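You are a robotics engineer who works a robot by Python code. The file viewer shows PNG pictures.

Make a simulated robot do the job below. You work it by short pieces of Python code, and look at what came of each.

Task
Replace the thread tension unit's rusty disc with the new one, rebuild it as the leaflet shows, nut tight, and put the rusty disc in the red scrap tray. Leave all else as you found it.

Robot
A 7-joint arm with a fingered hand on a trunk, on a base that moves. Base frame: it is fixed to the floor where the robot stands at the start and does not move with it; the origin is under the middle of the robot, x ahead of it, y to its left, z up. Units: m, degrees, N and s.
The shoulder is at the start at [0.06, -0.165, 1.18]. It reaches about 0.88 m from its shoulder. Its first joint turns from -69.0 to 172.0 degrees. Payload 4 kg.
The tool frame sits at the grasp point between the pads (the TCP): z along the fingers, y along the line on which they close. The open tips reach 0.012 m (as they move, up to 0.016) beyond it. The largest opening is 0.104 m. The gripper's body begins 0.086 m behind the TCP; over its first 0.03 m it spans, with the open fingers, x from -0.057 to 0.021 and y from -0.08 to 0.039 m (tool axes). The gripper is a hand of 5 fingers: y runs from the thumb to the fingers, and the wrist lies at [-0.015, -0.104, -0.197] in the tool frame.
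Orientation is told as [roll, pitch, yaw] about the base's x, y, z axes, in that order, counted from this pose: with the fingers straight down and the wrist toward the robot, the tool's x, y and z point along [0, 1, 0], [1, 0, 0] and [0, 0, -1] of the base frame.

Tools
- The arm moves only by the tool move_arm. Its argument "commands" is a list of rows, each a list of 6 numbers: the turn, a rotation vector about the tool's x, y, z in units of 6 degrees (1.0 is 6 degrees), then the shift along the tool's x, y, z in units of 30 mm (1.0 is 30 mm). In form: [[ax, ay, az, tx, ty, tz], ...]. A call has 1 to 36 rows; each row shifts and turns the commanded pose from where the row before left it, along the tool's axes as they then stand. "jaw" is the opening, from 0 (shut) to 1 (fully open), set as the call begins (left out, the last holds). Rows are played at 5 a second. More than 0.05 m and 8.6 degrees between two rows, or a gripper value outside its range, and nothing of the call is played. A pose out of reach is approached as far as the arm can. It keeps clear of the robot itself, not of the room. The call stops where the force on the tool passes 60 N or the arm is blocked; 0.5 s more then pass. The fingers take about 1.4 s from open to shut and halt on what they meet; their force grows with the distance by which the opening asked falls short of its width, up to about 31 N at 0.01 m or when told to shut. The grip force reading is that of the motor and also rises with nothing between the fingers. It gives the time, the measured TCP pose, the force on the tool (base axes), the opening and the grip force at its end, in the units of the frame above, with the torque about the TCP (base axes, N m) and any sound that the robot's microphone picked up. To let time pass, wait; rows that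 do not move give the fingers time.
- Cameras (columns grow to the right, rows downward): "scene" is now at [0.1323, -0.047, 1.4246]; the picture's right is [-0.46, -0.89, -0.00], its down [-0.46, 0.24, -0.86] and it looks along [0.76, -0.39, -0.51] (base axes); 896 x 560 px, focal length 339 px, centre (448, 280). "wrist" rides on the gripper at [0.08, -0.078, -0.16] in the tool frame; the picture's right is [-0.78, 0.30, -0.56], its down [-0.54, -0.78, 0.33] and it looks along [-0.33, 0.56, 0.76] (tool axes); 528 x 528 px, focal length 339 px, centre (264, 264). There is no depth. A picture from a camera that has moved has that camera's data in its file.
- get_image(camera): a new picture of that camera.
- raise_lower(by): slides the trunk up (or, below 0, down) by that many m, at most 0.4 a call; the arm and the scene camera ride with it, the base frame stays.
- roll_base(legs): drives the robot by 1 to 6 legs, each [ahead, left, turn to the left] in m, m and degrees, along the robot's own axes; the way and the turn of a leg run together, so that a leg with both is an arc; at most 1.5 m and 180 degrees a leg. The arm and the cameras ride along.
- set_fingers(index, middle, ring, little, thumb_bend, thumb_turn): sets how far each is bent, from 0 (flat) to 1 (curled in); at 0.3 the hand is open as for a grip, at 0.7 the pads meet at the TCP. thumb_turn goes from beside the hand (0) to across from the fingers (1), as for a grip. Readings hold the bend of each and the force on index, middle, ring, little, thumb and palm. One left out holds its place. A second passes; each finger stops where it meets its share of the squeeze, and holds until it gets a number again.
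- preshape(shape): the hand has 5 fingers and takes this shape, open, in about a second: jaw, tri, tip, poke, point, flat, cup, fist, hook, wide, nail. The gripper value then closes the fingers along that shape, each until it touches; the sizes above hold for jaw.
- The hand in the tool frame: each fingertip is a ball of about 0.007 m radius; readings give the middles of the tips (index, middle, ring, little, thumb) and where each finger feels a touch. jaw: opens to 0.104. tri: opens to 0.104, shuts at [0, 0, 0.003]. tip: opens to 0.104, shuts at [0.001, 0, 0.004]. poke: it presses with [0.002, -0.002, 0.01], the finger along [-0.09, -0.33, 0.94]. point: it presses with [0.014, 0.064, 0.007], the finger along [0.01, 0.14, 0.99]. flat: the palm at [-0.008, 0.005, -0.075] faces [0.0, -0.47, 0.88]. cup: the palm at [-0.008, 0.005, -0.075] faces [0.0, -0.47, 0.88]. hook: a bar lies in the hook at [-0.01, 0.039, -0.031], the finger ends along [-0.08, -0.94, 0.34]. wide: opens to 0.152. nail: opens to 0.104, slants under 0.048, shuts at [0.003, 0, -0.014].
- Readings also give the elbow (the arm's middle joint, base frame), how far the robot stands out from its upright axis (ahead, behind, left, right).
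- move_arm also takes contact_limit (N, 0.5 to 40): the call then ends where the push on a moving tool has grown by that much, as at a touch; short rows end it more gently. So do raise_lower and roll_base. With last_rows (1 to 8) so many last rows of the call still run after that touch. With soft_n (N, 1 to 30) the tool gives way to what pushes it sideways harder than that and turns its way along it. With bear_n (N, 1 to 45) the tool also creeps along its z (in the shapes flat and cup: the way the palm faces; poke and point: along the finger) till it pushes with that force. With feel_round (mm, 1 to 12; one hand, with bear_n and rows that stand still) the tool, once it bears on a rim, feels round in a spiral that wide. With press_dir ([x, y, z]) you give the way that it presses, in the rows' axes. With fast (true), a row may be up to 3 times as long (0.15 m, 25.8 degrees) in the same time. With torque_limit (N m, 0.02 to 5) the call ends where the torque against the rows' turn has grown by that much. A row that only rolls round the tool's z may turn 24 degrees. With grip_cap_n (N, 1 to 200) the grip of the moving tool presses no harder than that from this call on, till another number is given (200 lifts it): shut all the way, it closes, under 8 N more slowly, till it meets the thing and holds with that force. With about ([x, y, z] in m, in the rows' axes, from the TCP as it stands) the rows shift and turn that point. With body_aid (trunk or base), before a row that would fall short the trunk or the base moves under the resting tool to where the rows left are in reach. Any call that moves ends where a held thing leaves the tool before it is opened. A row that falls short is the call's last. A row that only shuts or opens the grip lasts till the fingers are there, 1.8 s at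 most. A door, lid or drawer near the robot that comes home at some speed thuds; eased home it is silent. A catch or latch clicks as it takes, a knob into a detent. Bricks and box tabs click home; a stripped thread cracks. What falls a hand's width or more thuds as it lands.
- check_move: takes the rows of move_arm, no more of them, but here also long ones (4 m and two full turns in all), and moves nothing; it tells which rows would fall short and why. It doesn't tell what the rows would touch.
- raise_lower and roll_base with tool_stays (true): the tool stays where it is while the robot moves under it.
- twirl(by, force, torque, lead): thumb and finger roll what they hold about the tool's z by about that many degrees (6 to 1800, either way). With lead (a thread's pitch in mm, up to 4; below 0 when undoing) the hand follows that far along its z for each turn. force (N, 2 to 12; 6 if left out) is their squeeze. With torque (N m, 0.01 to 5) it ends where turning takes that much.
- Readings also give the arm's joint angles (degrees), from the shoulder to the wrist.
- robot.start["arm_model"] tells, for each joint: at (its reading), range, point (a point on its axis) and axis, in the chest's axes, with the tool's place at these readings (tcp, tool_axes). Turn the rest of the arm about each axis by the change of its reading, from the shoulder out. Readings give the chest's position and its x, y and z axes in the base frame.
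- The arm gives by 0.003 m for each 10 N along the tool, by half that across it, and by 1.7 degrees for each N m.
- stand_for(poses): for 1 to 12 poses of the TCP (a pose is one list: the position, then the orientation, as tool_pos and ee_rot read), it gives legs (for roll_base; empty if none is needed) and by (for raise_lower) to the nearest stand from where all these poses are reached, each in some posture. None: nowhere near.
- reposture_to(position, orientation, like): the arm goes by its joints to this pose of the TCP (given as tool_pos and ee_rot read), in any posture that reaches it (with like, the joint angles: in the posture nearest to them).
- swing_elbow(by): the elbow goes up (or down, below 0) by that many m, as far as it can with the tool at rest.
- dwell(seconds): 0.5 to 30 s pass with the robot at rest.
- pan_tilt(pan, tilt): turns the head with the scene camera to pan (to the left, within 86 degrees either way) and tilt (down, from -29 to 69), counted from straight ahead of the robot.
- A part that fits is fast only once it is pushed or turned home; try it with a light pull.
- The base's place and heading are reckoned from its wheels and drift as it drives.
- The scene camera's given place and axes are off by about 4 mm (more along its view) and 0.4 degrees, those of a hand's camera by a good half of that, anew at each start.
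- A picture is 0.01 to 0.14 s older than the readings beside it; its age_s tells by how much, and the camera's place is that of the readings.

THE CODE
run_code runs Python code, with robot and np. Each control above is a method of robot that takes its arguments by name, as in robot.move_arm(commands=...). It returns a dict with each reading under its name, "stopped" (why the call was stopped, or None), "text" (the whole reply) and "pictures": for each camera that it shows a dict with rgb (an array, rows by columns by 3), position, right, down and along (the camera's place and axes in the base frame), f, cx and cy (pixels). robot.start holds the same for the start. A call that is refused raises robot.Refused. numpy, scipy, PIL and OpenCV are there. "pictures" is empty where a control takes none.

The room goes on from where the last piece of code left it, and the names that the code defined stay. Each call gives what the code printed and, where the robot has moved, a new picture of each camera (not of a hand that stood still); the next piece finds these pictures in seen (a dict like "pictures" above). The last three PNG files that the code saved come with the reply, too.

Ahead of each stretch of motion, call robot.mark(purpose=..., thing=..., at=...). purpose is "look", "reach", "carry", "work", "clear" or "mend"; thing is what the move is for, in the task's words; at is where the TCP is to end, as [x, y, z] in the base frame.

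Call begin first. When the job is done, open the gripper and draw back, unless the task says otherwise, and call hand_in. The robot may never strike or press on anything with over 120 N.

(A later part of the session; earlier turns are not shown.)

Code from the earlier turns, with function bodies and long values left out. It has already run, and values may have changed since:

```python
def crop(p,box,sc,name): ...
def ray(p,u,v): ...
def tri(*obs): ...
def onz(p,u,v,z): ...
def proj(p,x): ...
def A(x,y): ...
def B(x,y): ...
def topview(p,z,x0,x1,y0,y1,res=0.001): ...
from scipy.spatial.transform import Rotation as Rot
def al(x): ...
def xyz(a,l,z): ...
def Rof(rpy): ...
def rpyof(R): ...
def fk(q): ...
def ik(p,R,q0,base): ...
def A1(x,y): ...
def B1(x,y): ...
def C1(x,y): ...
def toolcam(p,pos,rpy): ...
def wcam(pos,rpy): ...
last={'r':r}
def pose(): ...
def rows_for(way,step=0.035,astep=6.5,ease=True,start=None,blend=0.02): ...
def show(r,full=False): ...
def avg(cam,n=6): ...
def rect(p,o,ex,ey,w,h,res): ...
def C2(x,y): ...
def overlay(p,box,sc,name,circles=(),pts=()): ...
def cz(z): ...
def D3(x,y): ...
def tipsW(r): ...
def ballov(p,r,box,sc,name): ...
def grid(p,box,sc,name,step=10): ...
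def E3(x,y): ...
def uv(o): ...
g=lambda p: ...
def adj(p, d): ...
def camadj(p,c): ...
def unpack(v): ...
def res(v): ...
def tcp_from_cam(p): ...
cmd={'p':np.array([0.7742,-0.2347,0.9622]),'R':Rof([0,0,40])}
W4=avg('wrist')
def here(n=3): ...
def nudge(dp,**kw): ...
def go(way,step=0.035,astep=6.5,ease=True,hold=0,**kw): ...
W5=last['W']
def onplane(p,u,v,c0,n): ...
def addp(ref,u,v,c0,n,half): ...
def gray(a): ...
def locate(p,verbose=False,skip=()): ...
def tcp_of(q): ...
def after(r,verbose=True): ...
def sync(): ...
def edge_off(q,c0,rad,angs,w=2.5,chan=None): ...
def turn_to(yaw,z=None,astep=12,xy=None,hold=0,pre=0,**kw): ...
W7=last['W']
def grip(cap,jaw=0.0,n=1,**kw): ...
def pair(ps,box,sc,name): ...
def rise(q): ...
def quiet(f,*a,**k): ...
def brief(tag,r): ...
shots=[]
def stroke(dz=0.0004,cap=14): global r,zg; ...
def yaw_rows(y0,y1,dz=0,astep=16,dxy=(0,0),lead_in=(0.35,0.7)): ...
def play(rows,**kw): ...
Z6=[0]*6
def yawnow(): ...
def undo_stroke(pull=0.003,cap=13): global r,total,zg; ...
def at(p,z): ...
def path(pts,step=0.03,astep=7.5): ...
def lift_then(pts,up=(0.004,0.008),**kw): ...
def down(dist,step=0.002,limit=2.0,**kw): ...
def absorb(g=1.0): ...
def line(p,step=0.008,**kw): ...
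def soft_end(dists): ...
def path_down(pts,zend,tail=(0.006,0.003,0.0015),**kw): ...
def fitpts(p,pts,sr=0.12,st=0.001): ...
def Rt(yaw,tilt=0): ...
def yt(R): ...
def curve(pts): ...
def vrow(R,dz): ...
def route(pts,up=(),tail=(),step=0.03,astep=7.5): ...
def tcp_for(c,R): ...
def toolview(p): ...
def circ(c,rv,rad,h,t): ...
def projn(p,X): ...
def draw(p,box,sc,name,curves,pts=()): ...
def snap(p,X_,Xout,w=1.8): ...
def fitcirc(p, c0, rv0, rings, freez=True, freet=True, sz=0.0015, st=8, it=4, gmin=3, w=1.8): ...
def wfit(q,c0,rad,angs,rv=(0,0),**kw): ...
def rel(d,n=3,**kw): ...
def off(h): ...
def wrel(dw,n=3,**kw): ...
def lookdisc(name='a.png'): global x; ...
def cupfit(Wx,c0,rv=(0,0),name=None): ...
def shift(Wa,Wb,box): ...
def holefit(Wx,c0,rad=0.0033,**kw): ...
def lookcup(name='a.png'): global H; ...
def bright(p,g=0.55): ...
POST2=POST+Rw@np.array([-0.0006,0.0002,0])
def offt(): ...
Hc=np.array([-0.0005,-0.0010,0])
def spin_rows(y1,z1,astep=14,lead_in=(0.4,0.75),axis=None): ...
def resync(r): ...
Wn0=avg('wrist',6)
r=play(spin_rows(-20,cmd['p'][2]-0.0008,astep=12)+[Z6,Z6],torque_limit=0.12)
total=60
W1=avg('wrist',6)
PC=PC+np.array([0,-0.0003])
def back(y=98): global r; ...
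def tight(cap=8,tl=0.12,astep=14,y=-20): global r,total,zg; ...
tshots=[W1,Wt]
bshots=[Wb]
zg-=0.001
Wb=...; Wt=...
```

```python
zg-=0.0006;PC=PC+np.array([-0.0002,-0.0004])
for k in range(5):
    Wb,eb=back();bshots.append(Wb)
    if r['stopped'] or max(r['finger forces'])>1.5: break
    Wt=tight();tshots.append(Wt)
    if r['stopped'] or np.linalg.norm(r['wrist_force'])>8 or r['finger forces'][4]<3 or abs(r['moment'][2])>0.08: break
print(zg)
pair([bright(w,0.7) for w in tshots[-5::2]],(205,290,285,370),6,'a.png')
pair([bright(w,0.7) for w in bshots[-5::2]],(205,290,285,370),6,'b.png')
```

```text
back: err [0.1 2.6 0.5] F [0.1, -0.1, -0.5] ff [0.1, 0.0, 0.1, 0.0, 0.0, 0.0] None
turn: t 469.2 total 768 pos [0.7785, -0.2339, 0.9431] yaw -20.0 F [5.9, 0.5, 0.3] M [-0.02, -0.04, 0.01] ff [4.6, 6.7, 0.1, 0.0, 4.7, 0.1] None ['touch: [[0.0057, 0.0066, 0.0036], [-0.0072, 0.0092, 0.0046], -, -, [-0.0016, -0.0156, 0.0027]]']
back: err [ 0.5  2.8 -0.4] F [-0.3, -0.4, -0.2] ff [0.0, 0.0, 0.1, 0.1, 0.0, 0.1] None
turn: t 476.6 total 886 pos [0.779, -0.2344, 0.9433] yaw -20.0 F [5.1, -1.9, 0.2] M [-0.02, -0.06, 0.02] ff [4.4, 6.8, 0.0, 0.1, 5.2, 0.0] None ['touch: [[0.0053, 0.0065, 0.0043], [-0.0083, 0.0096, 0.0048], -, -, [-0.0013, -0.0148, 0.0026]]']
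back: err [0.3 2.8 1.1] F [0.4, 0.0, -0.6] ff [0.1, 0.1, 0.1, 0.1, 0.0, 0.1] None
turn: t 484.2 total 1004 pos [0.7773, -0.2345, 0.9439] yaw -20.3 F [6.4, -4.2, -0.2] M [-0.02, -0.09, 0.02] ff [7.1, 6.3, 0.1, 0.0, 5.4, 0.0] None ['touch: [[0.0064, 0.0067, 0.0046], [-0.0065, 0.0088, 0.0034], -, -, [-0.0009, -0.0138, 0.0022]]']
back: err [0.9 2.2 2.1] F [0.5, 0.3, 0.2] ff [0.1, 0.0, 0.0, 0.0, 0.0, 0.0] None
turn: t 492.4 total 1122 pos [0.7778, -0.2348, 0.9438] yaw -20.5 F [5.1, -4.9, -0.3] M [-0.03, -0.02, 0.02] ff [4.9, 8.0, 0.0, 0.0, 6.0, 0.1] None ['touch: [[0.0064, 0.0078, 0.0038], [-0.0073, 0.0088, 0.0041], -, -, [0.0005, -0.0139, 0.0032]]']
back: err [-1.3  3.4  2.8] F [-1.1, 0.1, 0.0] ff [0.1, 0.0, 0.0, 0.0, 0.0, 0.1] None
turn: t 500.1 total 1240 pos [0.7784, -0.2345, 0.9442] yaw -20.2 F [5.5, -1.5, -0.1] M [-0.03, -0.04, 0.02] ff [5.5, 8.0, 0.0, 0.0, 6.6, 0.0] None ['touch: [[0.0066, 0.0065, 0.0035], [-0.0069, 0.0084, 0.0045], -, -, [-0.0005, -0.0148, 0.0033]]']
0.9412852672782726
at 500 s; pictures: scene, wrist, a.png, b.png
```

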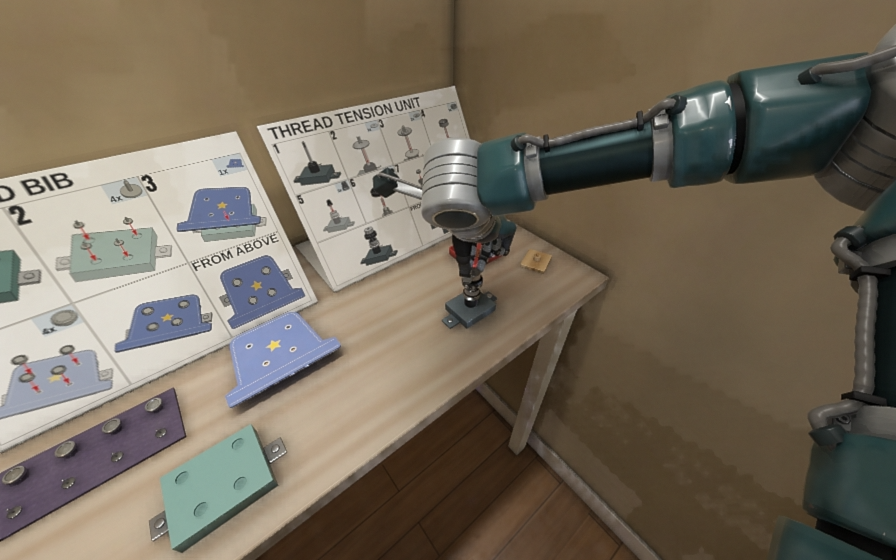

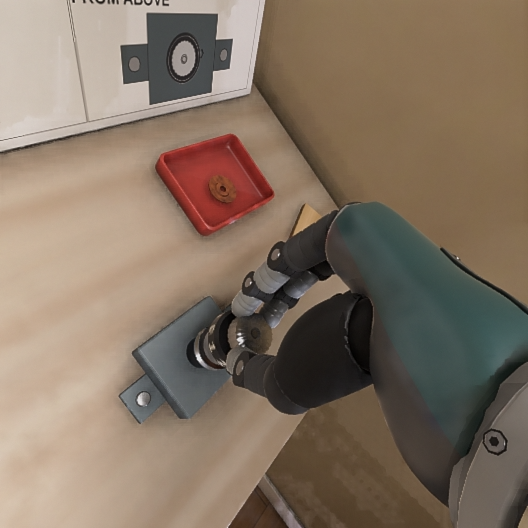

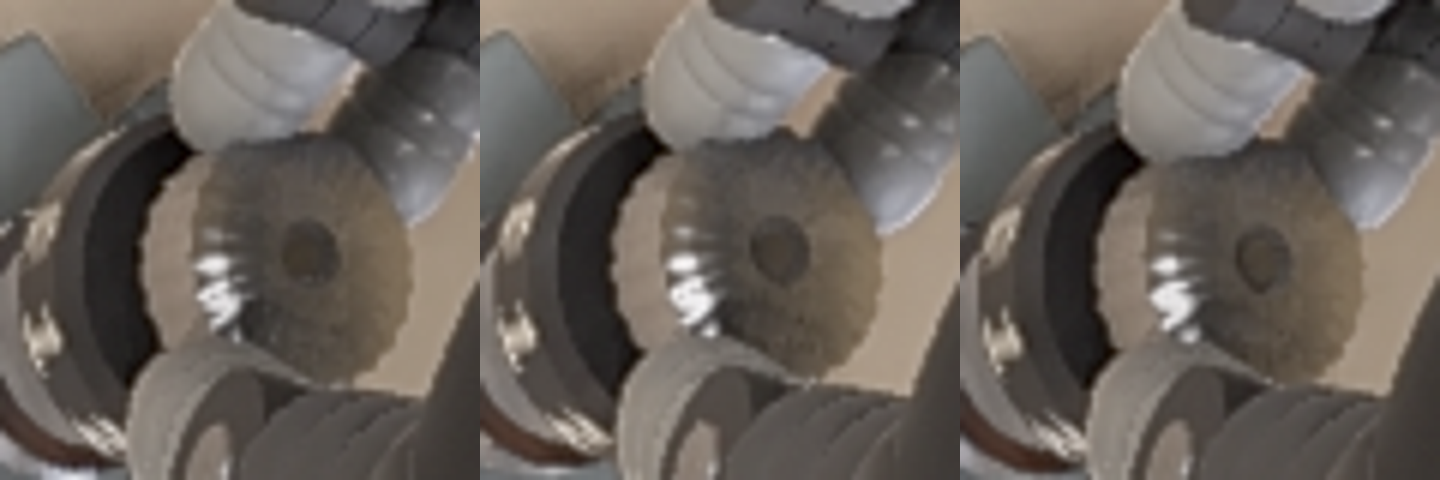

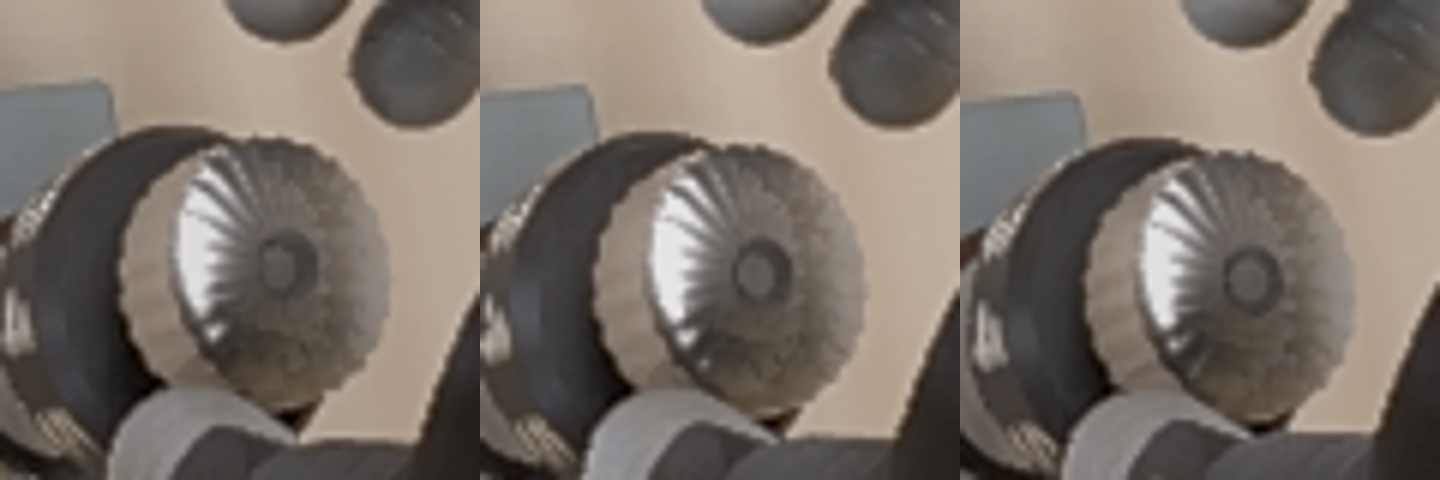

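```python
cmd['p']=cmd['p']+cmd['R']@np.array([0.001,0.0028,-0.0027])
zg=0.9412
Wb,eb=back();bshots.append(Wb)
print(r['tool_pos'],r['joint angles'])
if not r['stopped'] and max(r['finger forces'])<1.5 and abs(eb[2])<0.0015:
    Wt=tight(cap=10,tl=0.12);tshots.append(Wt)
pair([bright(w,0.7) for w in (Wb,Wt)],(205,290,285,370),8,'a.png')
```

```text
back: err [-4.3  3.1 -0.1] F [-0.2, -0.1, -0.2] ff [0.0, 0.1, 0.0, 0.0, 0.1, 0.0] None
[0.7699, -0.2311, 0.9407] [-65.4, 130.9, 65.7, 91.3, 135.0, -59.9, -54.3]
turn: t 507.9 total 1358 pos [0.7764, -0.2319, 0.9422] yaw -20.1 F [10.6, 1.8, -0.3] M [0.01, -0.08, 0.07] ff [8.7, 8.2, 0.1, 0.0, 5.1, 0.0] None ['touch: [[0.0057, 0.0069, 0.0044], [-0.0068, 0.0116, 0.0047], -, -, [-0.0004, -0.0114, 0.0019]]']
at 508 s; pictures: scene, wrist, a.png
```

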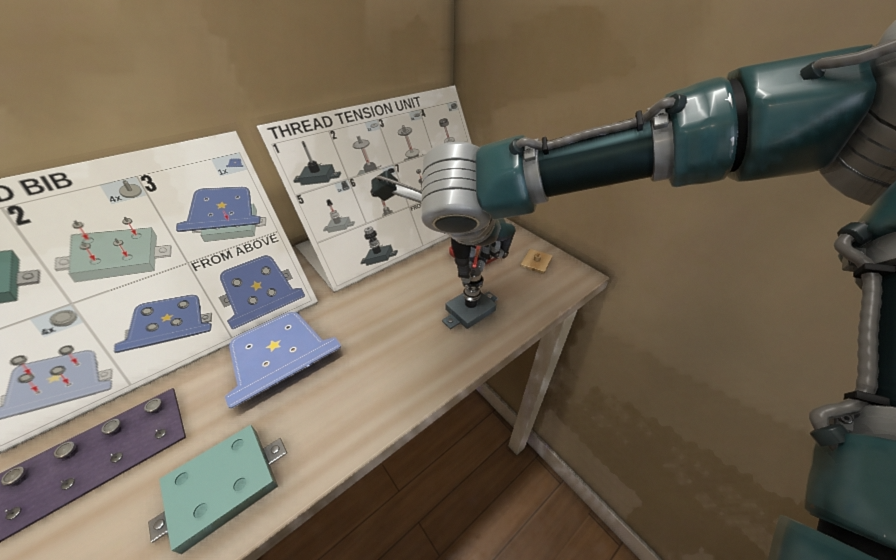

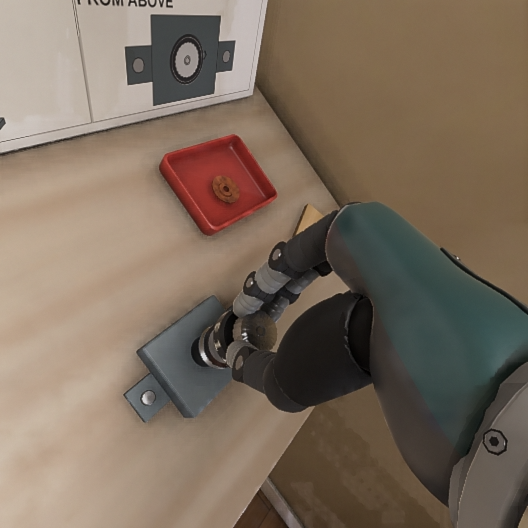

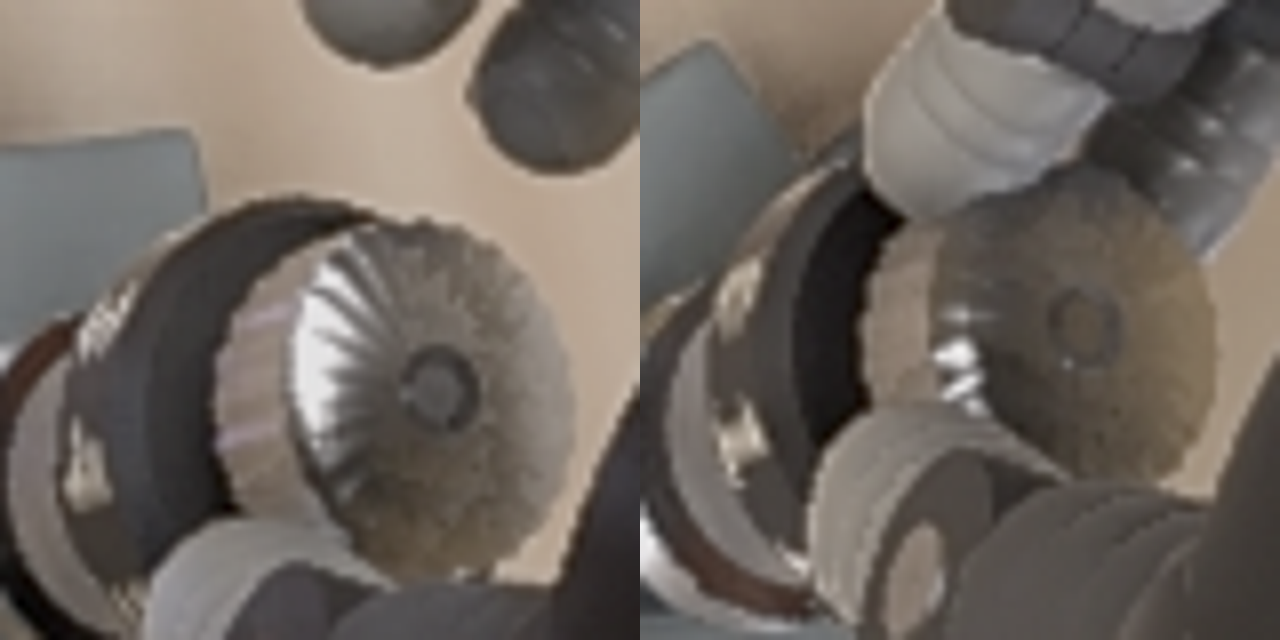

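```python
cmd['p']=cmd['p']+np.array([-0.0035,0.0026,0.0003])
Hc=np.array([-0.0003,-0.0018,0]);PC=np.array([0.7745,-0.2347]);zg=0.9410
Wb,eb=back(70);print(r['tool_pos'],r['joint angles'],r['ee_rot']);after(r)
Wb=avg('wrist',10);tv=toolview(Wb)
def nutfit(Wx,z0):
    tv=toolview(Wx)
    x,P=fitcirc(tv,np.array([Hc[0],Hc[1],z0]),[0,0],[(0.012,0.0105,np.arange(-50,71,8)),(0.012,0.0,np.arange(100,241,8))],freez=False,freet=False,w=3.5,gmin=2,it=5)
    overlay(bright(tv,0.7),(200,285,300,385),9,'b.png',[(x[:3],0.003),(x[:3],0.012),(x[:3]+[0,0,0.0105],0.012)],[last['R'].T@(POST2-last['p'])]);return x
x=nutfit(Wb,last['p'][2]-0.9397)
```

```text
back: err [0.2 0.9 0.5] F [0.1, -0.6, -0.1] ff [0.0, 0.1, 0.0, 0.0, 0.0, 0.0] None
[0.7753, -0.2323, 0.9414] [-57.0, 128.2, 57.5, 102.4, 117.4, -44.6, -15.9] [-0.4, -0.1, 70.0]
  used [1, 2, 3, 5, 6, 8, 9, 13, 15, 18] corr [0.09 0.07 0.01] [ 0.7  0.8 -0.2] rms 0.12024498839789871
  cmd [ 0.7748 -0.2329  0.941 ] vis [ 0.7753 -0.2307  0.9415] read-cmd [0.5 0.6 0.4] vis-cmd [0.5 2.2 0.5] [-0.24 -0.12 69.94] post in tool [-0.3 -4.   1.5]
  fit n 32 c(mm) [-0.81 -4.03  1.75] tilt [-0.  0.] rms px 0.87
at 512 s; pictures: scene, wrist, b.png
```

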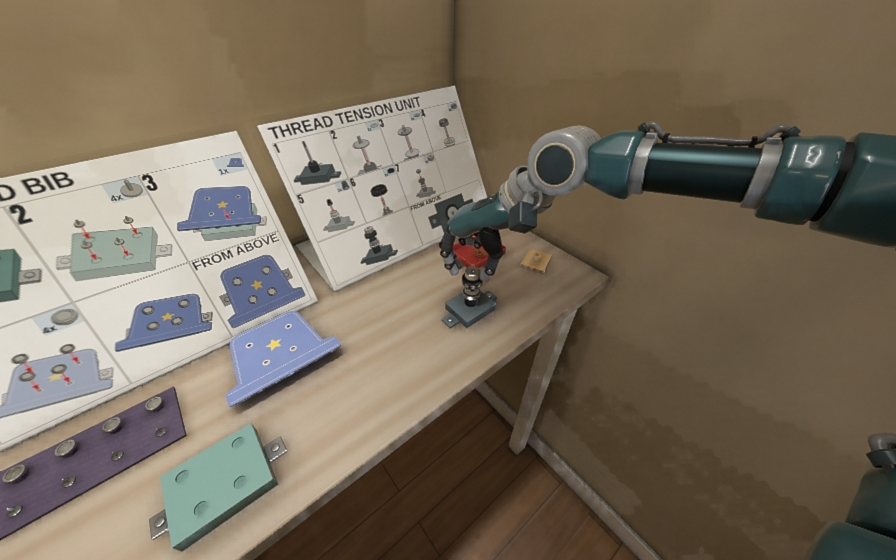

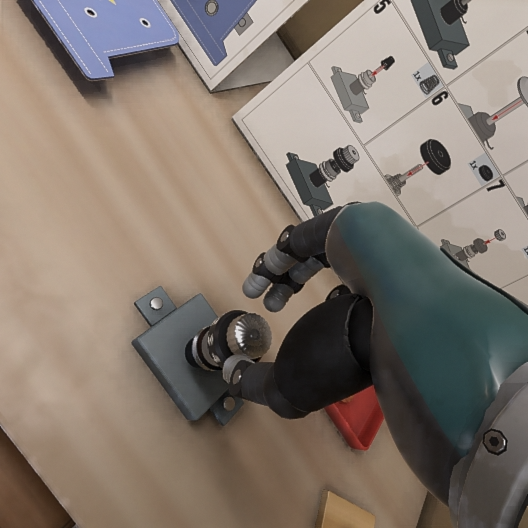

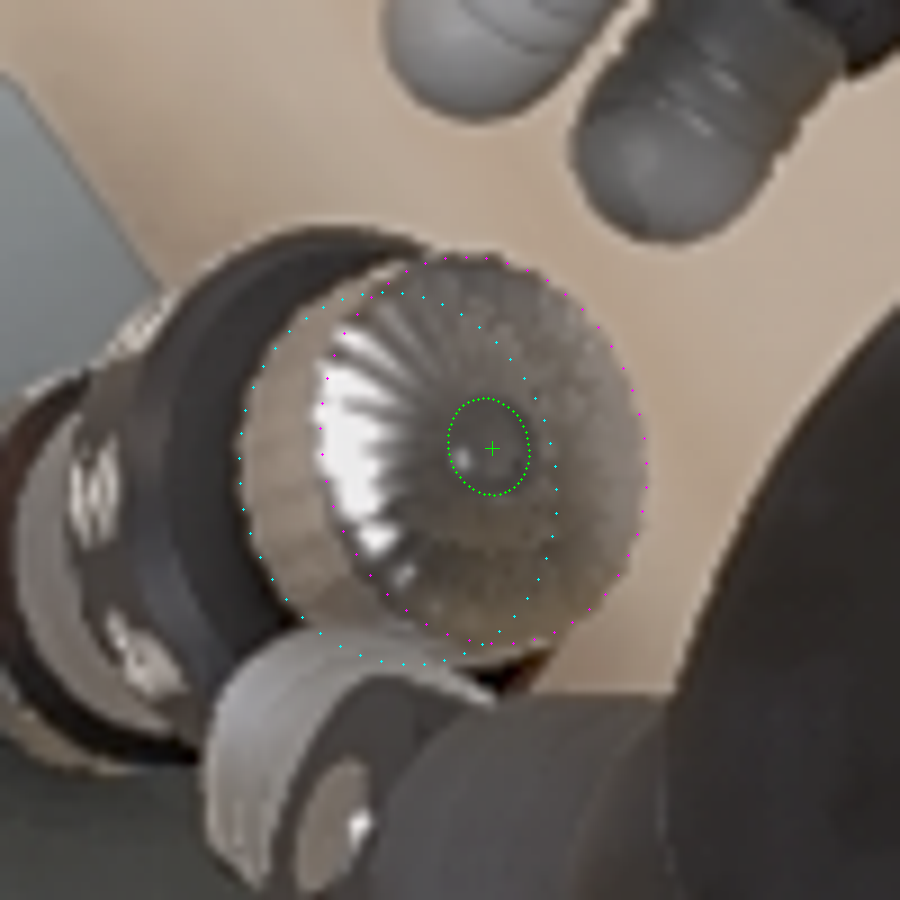

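```python
d=np.array([-0.0005,-0.0021,0.0010])
r=play([[0,0,0,*map(float,d*f/0.03)] for f in (0.6,0.4)]+[Z6,Z6],jaw=0,grip_cap_n=14);show(r)
cmd['p']=np.r_[PC-(cmd['R']@Hc)[:2],0.9405];zg=0.9405
Wa=avg('wrist',6);y0=yawnow()
if np.linalg.norm(r['wrist_force'])<6:
    r=play(spin_rows(-20,zg-0.0002,astep=9),torque_limit=0.16);show(r);resync(r);total+=y0-yawnow();print(total)
Wt=avg('wrist',6)
pair([bright(w,0.7) for w in (Wa,Wt)],(195,280,295,380),6.5,'a.png')
```

```text
{'time': 513.5, 'stopped': None, 'tool_pos': [0.7765, -0.2322, 0.9405], 'ee_rot': [-0.1, -0.1, 69.8], 'wrist_force': [0.3, 1.3, 0.6], 'moment': [0.02, 0.01, 0.02], 'width': 0.0156, 'grasp_force': 10.0, 'finger forces': [3.6, 5.9, 0.0, 0.0, 8.3, 0.0], 'joint angles': [-54.7, 129.0, 53.7, 102.5, 119.9, -42.6, -17.5]} tips [0.0093, 0.0117, 0.0041] [0.0011, -0.02, 0.0024]
  >> ['mean force: [0.09, 0.53, 0.03]', 'touch: [[0.007, 0.0084, 0.0033], [-0.0057, 0.0091, 0.005], -, -, [-0.0005, -0.0154, 0.0031]]', "joints allow a turn about the tool's z of: [110.0, -70.0]"]
{'time': 516.4, 'stopped': None, 'tool_pos': [0.7767, -0.2375, 0.94], 'ee_rot': [0.4, -0.4, -20.3], 'wrist_force': [2.7, -1.6, 1.4], 'moment': [-0.02, -0.04, 0.02], 'width': 0.0133, 'grasp_force': 14.4, 'finger forces': [7.4, 10.9, 0.0, 0.0, 12.1, 0.0], 'joint angles': [-51.4, 146.3, 53.4, 111.7, 78.1, -77.6, 109.8]} tips [0.0093, 0.0117, 0.0041] [0.0011, -0.02, 0.0024]
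  >> ['touch: [[0.007, 0.0081, 0.0038], [-0.0064, 0.0088, 0.0061], -, -, [-0.0004, -0.0155, 0.0031]]', "joints allow a turn about the tool's z of: [20.0, -160.0]"]
1448.0000000000036
at 516 s; pictures: scene, wrist, a.png
```

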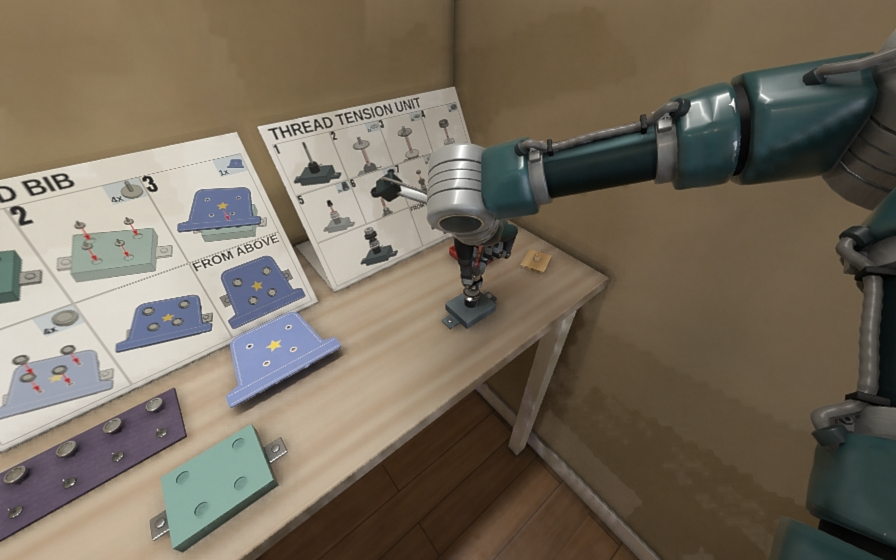

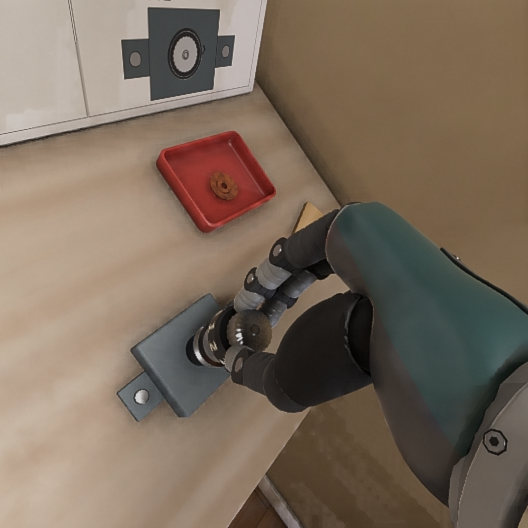

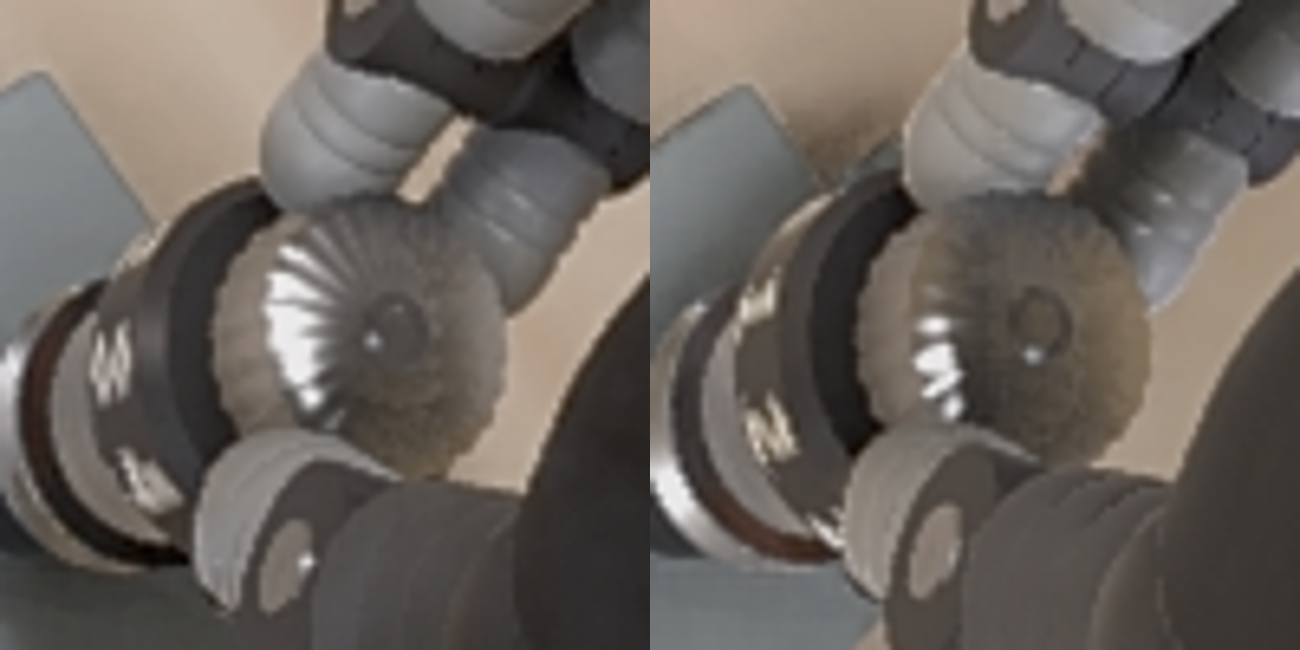

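```python
def stroke(cap=14,tl=0.16,y=70,astep=9,z=0.9405):
    global r,zg,total,Wa,Wt,Wb
    zg=z
    Wb,eb=back(y);quiet(after,r)
    pt=last['R'].T@(POST2-last['p']);d=np.r_[pt[:2]-Hc[:2],last['p'][2]-z];print('  centring',(d*1000).round(1))
    if r['stopped'] or np.abs(d).max()>0.005: return
    d=d*0.85
    r=play([[0,0,0,*map(float,d*f/0.03)] for f in (0.6,0.4)]+[Z6,Z6],jaw=0,grip_cap_n=cap);brief('grip',r)
    cmd['p']=np.r_[PC-(cmd['R']@Hc)[:2],z]
    Wa=avg('wrist',6);y0=yawnow()
    if np.linalg.norm(r['wrist_force'])<7:
        r=play(spin_rows(-20,zg-0.0002,astep=astep),torque_limit=tl);show(r);resync(r);total+=y0-yawnow();print(total)
    Wt=avg('wrist',6)
    pair([bright(w,0.7) for w in (Wa,Wt)],(195,280,295,380),6.5,'a.png')
stroke(z=0.9408)
```

```text
back: err [ 0.7 -0.5  0.8] F [0.2, -0.2, -0.4] ff [0.1, 0.1, 0.1, 0.0, 0.0, 0.1] None
  centring [-0.5 -0.3  0.9]
grip t 521.5 pos [0.7762, -0.235, 0.9413] yaw 69.7 F [-1.52, 0.03, 0.65] M 0.01 w 0.0142 ff 8.4 12.8 thumb [0.0001, -0.0187, 0.0029] stop None
{'time': 524.2, 'stopped': None, 'tool_pos': [0.7764, -0.2369, 0.9404], 'ee_rot': [0.2, 0.0, -19.9], 'wrist_force': [0.2, 1.6, -0.2], 'moment': [0.0, -0.02, 0.0], 'width': 0.0141, 'grasp_force': 14.2, 'finger forces': [9.6, 5.3, 0.0, 0.1, 14.4, 0.0], 'joint angles': [-51.7, 145.9, 54.0, 111.5, 78.3, -77.8, 108.8]} tips [0.01, 0.012, 0.005] [0.0001, -0.0187, 0.0029]
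  >> ['touch: [[0.0078, 0.0085, 0.0055], [-0.0061, 0.0092, 0.0029], -, -, [-0.0004, -0.0144, 0.0033]]', "joints allow a turn about the tool's z of: [20.0, -160.0]"]
1538.0000000000045
at 524 s; pictures: scene, wrist, a.png
```

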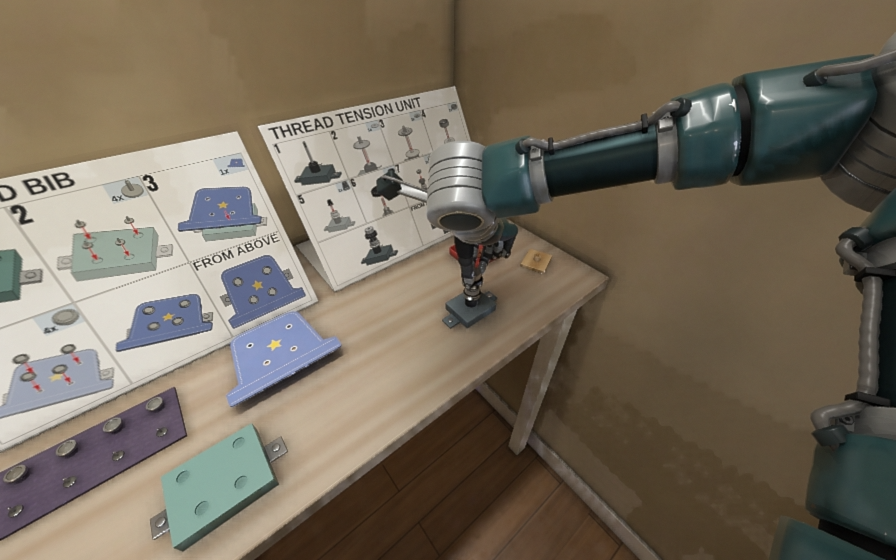

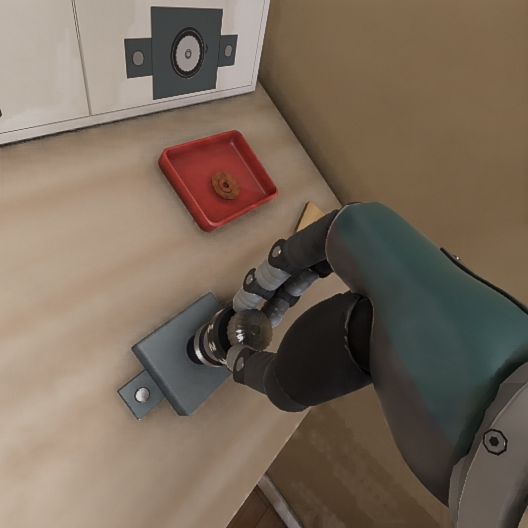

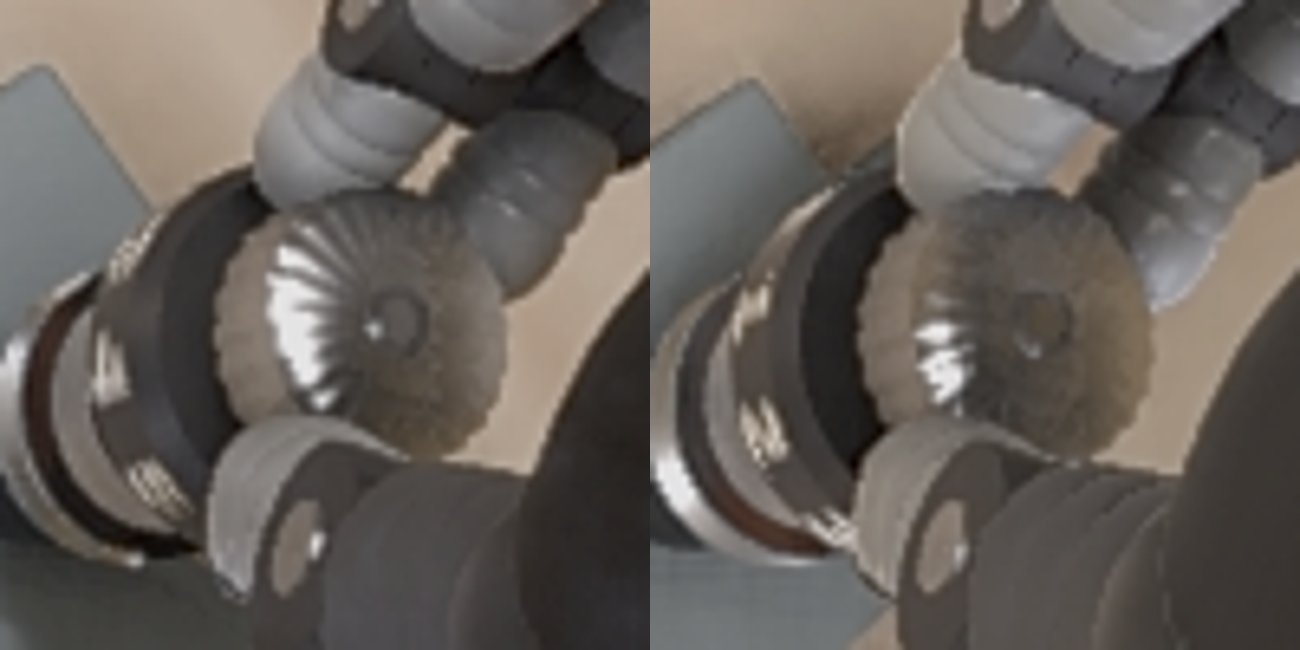

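```python
for k in range(2):
    stroke(z=0.9406,y=80,astep=10)
    if r['stopped'] or abs(r['moment'][2])>0.07 or abs(r['ee_rot'][2]+20)>3: break
```

```text
back: err [ 0.6 -3.6 -0.8] F [0.3, 0.5, -0.1] ff [0.0, 0.1, 0.0, 0.1, 0.1, 0.0] None
  centring [ 0.4  1.8 -0.5]
grip t 529.2 pos [0.7746, -0.2339, 0.9396] yaw 80.0 F [-0.22, 1.14, 0.36] M -0.06 w 0.0172 ff 5.2 8.8 thumb [0.0003, -0.0204, 0.0031] stop None
{'time': 532.0, 'stopped': None, 'tool_pos': [0.7777, -0.2353, 0.9401], 'ee_rot': [0.2, -0.1, -20.1], 'wrist_force': [1.4, 0.5, -0.3], 'moment': [-0.01, -0.04, 0.03], 'width': 0.0162, 'grasp_force': 9.9, 'finger forces': [5.3, 5.1, 0.0, 0.0, 8.4, 0.0], 'joint angles': [-51.7, 146.3, 53.7, 111.5, 78.3, -77.7, 109.3]} tips [0.0093, 0.0132, 0.0044] [-0.0004, -0.0193, 0.003]
  >> ['touch: [[0.0071, 0.0076, 0.0038], [-0.0062, 0.0089, 0.0036], -, -, [-0.0014, -0.0134, 0.0036]]', "joints allow a turn about the tool's z of: [20.0, -160.0]"]
1638.000000000006
back: err [ 0.4  0.1 -1.6] F [0.1, 0.3, 0.6] ff [0.0, 0.0, 0.1, 0.1, 0.0, 0.0] None
  centring [-0.4 -0.9 -1.3]
grip t 537.0 pos [0.775, -0.2333, 0.9401] yaw 80.0 F [-1.75, 0.55, 0.01] M -0.02 w 0.0172 ff 5.9 9.0 thumb [-0.0001, -0.0193, 0.0035] stop None
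{'time': 540.0, 'stopped': None, 'tool_pos': [0.7769, -0.2347, 0.9411], 'ee_rot': [0.4, -0.2, -20.2], 'wrist_force': [0.0, 3.5, -0.3], 'moment': [-0.01, -0.01, 0.03], 'width': 0.0162, 'grasp_force': 14.2, 'finger forces': [7.9, 3.2, 0.0, 0.0, 10.2, 0.0], 'joint angles': [-49.8, 147.0, 51.8, 111.7, 79.2, -76.2, 109.7]} tips [0.0092, 0.0121, 0.0041] [-0.0001, -0.0193, 0.0035]
  >> ['touch: [[0.0065, 0.0073, 0.0046], [-0.0049, 0.01, 0.004], -, -, [-0.0009, -0.0145, 0.0034]]', "joints allow a turn about the tool's z of: [20.0, -160.0]"]
1738.0000000000073
at 540 s; pictures: scene, wrist, a.png
```

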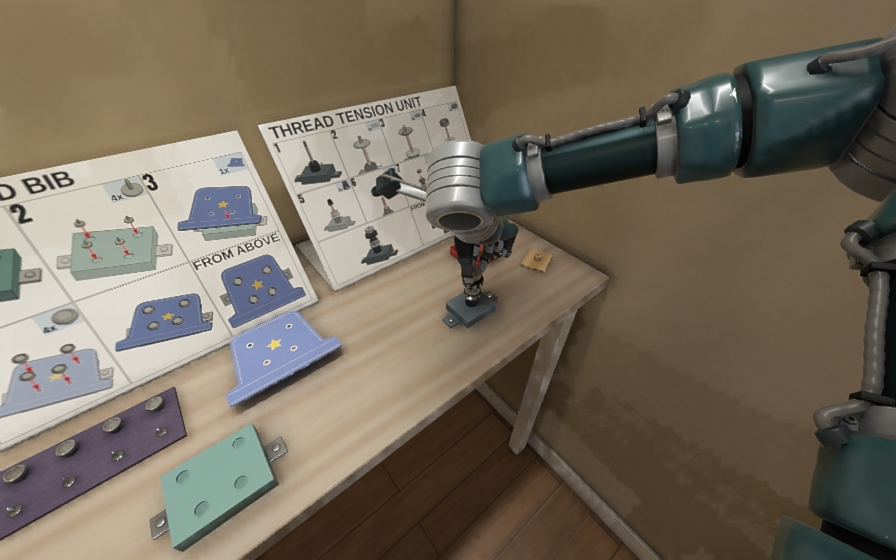

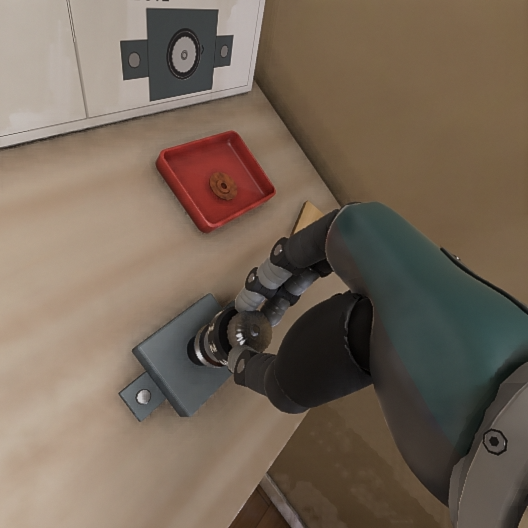

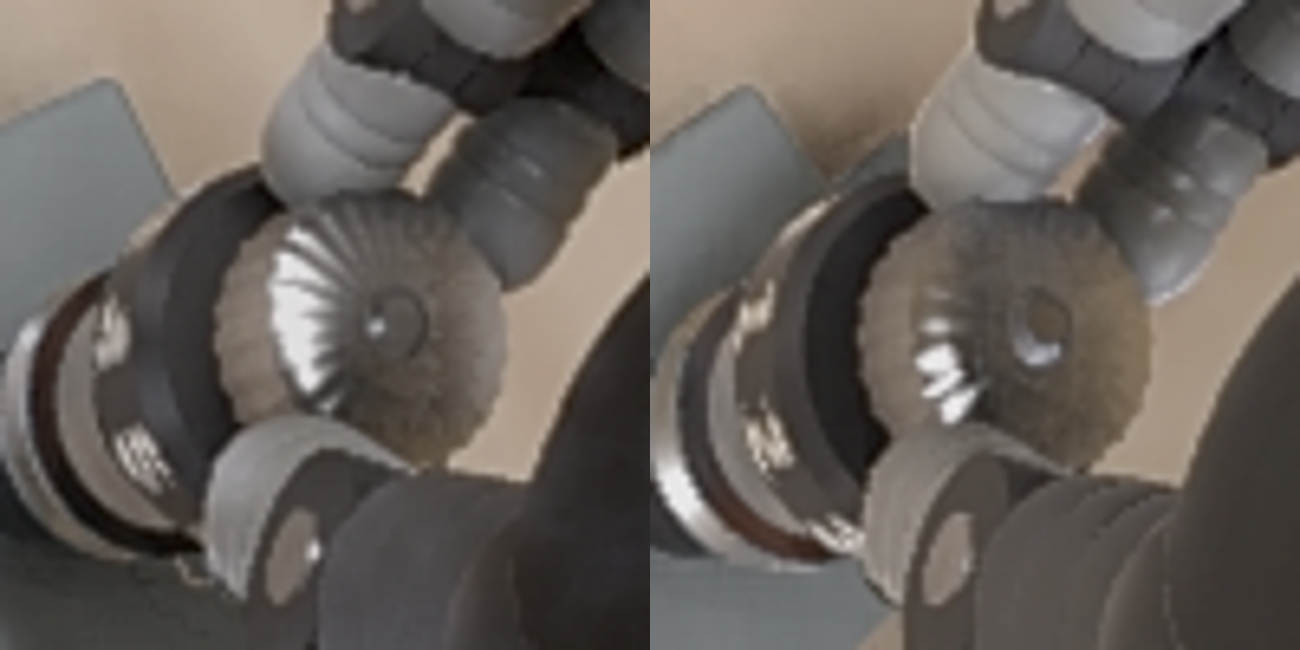

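```python
names=[k for k,v in globals().items() if isinstance(v,dict) and 'rgb' in v and getattr(v['rgb'],'shape',(0,))[0]==528]
for k in names:
    try:
        p_,R_=tcp_from_cam(globals()[k]);print(k,p_.round(4),rpyof(R_).round(0))
    except Exception as ex: print(k,ex)
print(len(shots))
for w in shots[:4]:
    p_,R_=tcp_from_cam(w);print(p_.round(4),rpyof(R_).round(0))
```

```text
W0 [ 0.3513 -0.3878  1.0737] [0. 0. 0.]
q [ 0.7744 -0.2341  0.9521] [ 0.  0. 40.]
W1 [ 0.7779 -0.2349  0.9457] [ -0.  -0. -20.]
W2 [ 0.8401 -0.2329  1.0168] [  0. -12.  52.]
W3 [ 0.7745 -0.2344  0.9637] [-0.  0. 40.]
cam3 [ 0.7741 -0.2344  0.9623] [ 0.  0. 40.]
W4 [ 0.7731 -0.2345  0.9387] [-0.  0. 40.]
W5 [ 0.7746 -0.2326  0.9398] [-0.  0. 29.]
q4 [ 0.7722 -0.2344  0.9394] [ 0.  0. 40.]
q5 [ 0.7745 -0.2315  0.9388] [-0.  0. 29.]
q6 [ 0.7739 -0.2322  0.9409] [ 0.  0. 30.]
W7 [ 0.7741 -0.2344  0.9391] [  0.  -0. -20.]
W8 [ 0.7761 -0.2348  0.9591] [ 0.  0. 40.]
W9 [ 0.7738 -0.2351  0.9534] [ 0.  0. 40.]
W10 [ 0.77   -0.235   0.9378] [ -0.  -1. 115.]
W11 [ 0.7742 -0.2341  0.9392] [ 0. -0. 29.]
q11 [ 0.7748 -0.2339  0.9385] [ 0. -0. 29.]
Wa [ 0.7747 -0.2348  0.9402] [ 0.  0. 80.]
Wb [ 0.7749 -0.2329  0.9389] [ 0.  0. 80.]
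W [ 0.7742 -0.2339  0.9088] [-0. -0. 40.]
Wn [ 0.6346 -0.1599  0.868 ] [-0. -0. 40.]
Wnut [ 0.6332 -0.1609  0.8622] [-0. -0. 40.]
qnut [ 0.6339 -0.1599  0.8624] [ 0. -0. 40.]
q12 [ 0.7726 -0.2336  0.9573] [ 0. -0. 40.]
Wd0 [ 0.7747 -0.2345  0.9263] [ 0. -0. 40.]
Wd1 [ 0.7757 -0.2356  0.9621] [-0. -0. 40.]
qd1 [ 0.7752 -0.2353  0.9618] [ 0. -0. 40.]
Wd2 [ 0.6989 -0.1685  0.8633] [ 0. -0. 40.]
Wdial [ 0.6991 -0.1684  0.8635] [ 0. -0. 40.]
qdial [ 0.6997 -0.1672  0.8628] [ 0. -0. 40.]
q13 [ 0.7726 -0.235   0.9487] [ 0. -0. 40.]
Ws0 [ 0.7743 -0.2343  0.9175] [ 0. -0. 40.]
Ws1 [ 0.7743 -0.2349  0.9727] [ 0. -0. 40.]
qs1 [ 0.7745 -0.2342  0.972 ] [ 0. -0. 40.]
Ws2 [ 0.8729 -0.2872  0.8782] [ 0. -0. 40.]
Ws3 [ 0.8751 -0.2871  0.8686] [ 0. -0. 40.]
Wspr [ 0.8747 -0.2868  0.8685] [ 0. -0. 40.]
qspr [ 0.8742 -0.2858  0.8676] [ 0. -0. 40.]
q14 [ 0.7725 -0.2338  0.9335] [ 0. -0. 40.]
Wc0 [ 0.7747 -0.2355  0.906 ] [ 0. -0. 40.]
qc0 [ 0.7754 -0.234   0.9059] [ 0. -0. 40.]
Wc1 [ 0.7757 -0.2362  0.9623] [-0. -0. 40.]
qc1 [ 0.7754 -0.2349  0.9613] [ 0. -0. 40.]
Wc2 [ 0.8236 -0.3355  0.8623] [ 0. -0. 40.]
Wcup [ 0.8234 -0.3357  0.8626] [ 0. -0. 40.]
qcup [ 0.8235 -0.3355  0.8622] [ 0. -0. 40.]
qk [ 0.8223 -0.3344  0.8627] [ 0. -0. 40.]
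Wr0 [ 0.7743 -0.2334  0.8978] [12. -0. 40.]
Wr1 [ 0.7751 -0.2344  0.9493] [12. -0. 40.]
Wf [ 0.8277 -0.2547  0.9264] [-0. -0. 65.]
qf [ 0.8283 -0.2554  0.926 ] [ 0. -0. 65.]
Wg [ 0.633  -0.1598  0.8615] [ 0.  0. 40.]
qg [ 0.7001 -0.1689  0.8621] [ 0.  0. 40.]
Wh [ 0.8316 -0.2563  0.8432] [-0. -0. 93.]
qh [ 0.8309 -0.2544  0.8433] [-0. -0. 93.]
Wi [ 0.8318 -0.256   0.8434] [-0.  0. 93.]
qi [ 0.831  -0.2541  0.8436] [-0. -0. 93.]
Wj [ 0.8306 -0.2538  0.8549] [-0. -0. 93.]
Wk [ 0.9351 -0.2475  0.8633] [-0. -0. 45.]
qk2 [ 0.9336 -0.2474  0.8627] [ 0. -0. 45.]
Wx [ 0.7724 -0.2352  0.9251] [ 0.  0. 40.]
tv [0.0001 0.0002 0.0004] [-180.   -0.   90.]
Wl [ 0.9201 -0.3671  0.8808] [-0. -0. 42.]
ql [ 0.9202 -0.367   0.8805] [ 0. -0. 42.]
tv2 [0.0001 0.0002 0.0004] [-180.   -0.   90.]
Wm [ 0.9242 -0.3659  0.8598] [-0. -0. 42.]
Wn0 [ 0.7753 -0.2349  0.9463] [ 0.  0. 40.]
Wn1 [ 0.776  -0.2334  0.9442] [ 5. -0. 40.]
Wo [ 0.7751 -0.2326  0.9045] [ 5. -0. 40.]
qo [ 0.7752 -0.2317  0.9043] [ 6. -0. 40.]
Wp0 [ 0.8241 -0.3356  0.8445] [ 0. -0. 25.]
Wp1 [ 0.8243 -0.3359  0.8444] [ 0. -0. 25.]
Wp2 [ 0.8252 -0.3366  0.8467] [ 0. -0. 25.]
Wp3 [ 0.8254 -0.3367  0.8468] [ 0. -0. 25.]
Wq [ 0.7737 -0.2334  0.9274] [-0. -0. 40.]
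qW [ 0.7749 -0.2333  0.9089] [-0. -0. 40.]
Wspr2 [ 0.7724 -0.2352  0.9251] [ 0.  0. 40.]
Wdial2 [ 0.7758 -0.2342  0.9446] [ 0.  0. 40.]
qq [ 0.7752 -0.2335  0.9433] [ 0.  0. 40.]
qn0 [ 0.7752 -0.2334  0.9459] [ 0.  0. 40.]
Wt [ 0.7784 -0.2358  0.9409] [  0.  -0. -20.]
14
[ 0.7735 -0.2355  0.9409] [-0. -0. 90.]
[ 0.7743 -0.2361  0.9394] [-0. -0. 92.]
[ 0.7749 -0.2365  0.9394] [-0. -0. 92.]
[ 0.7742 -0.2353  0.9397] [-0. -0. 92.]
at 540 s; pictures: none, as the robot has not moved
```

```python
pair([bright(w,0.7) for w in (W7,Wt)],(205,290,285,370),9,'a.png')
pair([bright(w,0.7) for w in (W4,W5,Wa)],(205,290,285,370),6.5,'b.png')
```

```text
at 540 s; pictures: a.png, b.png
```

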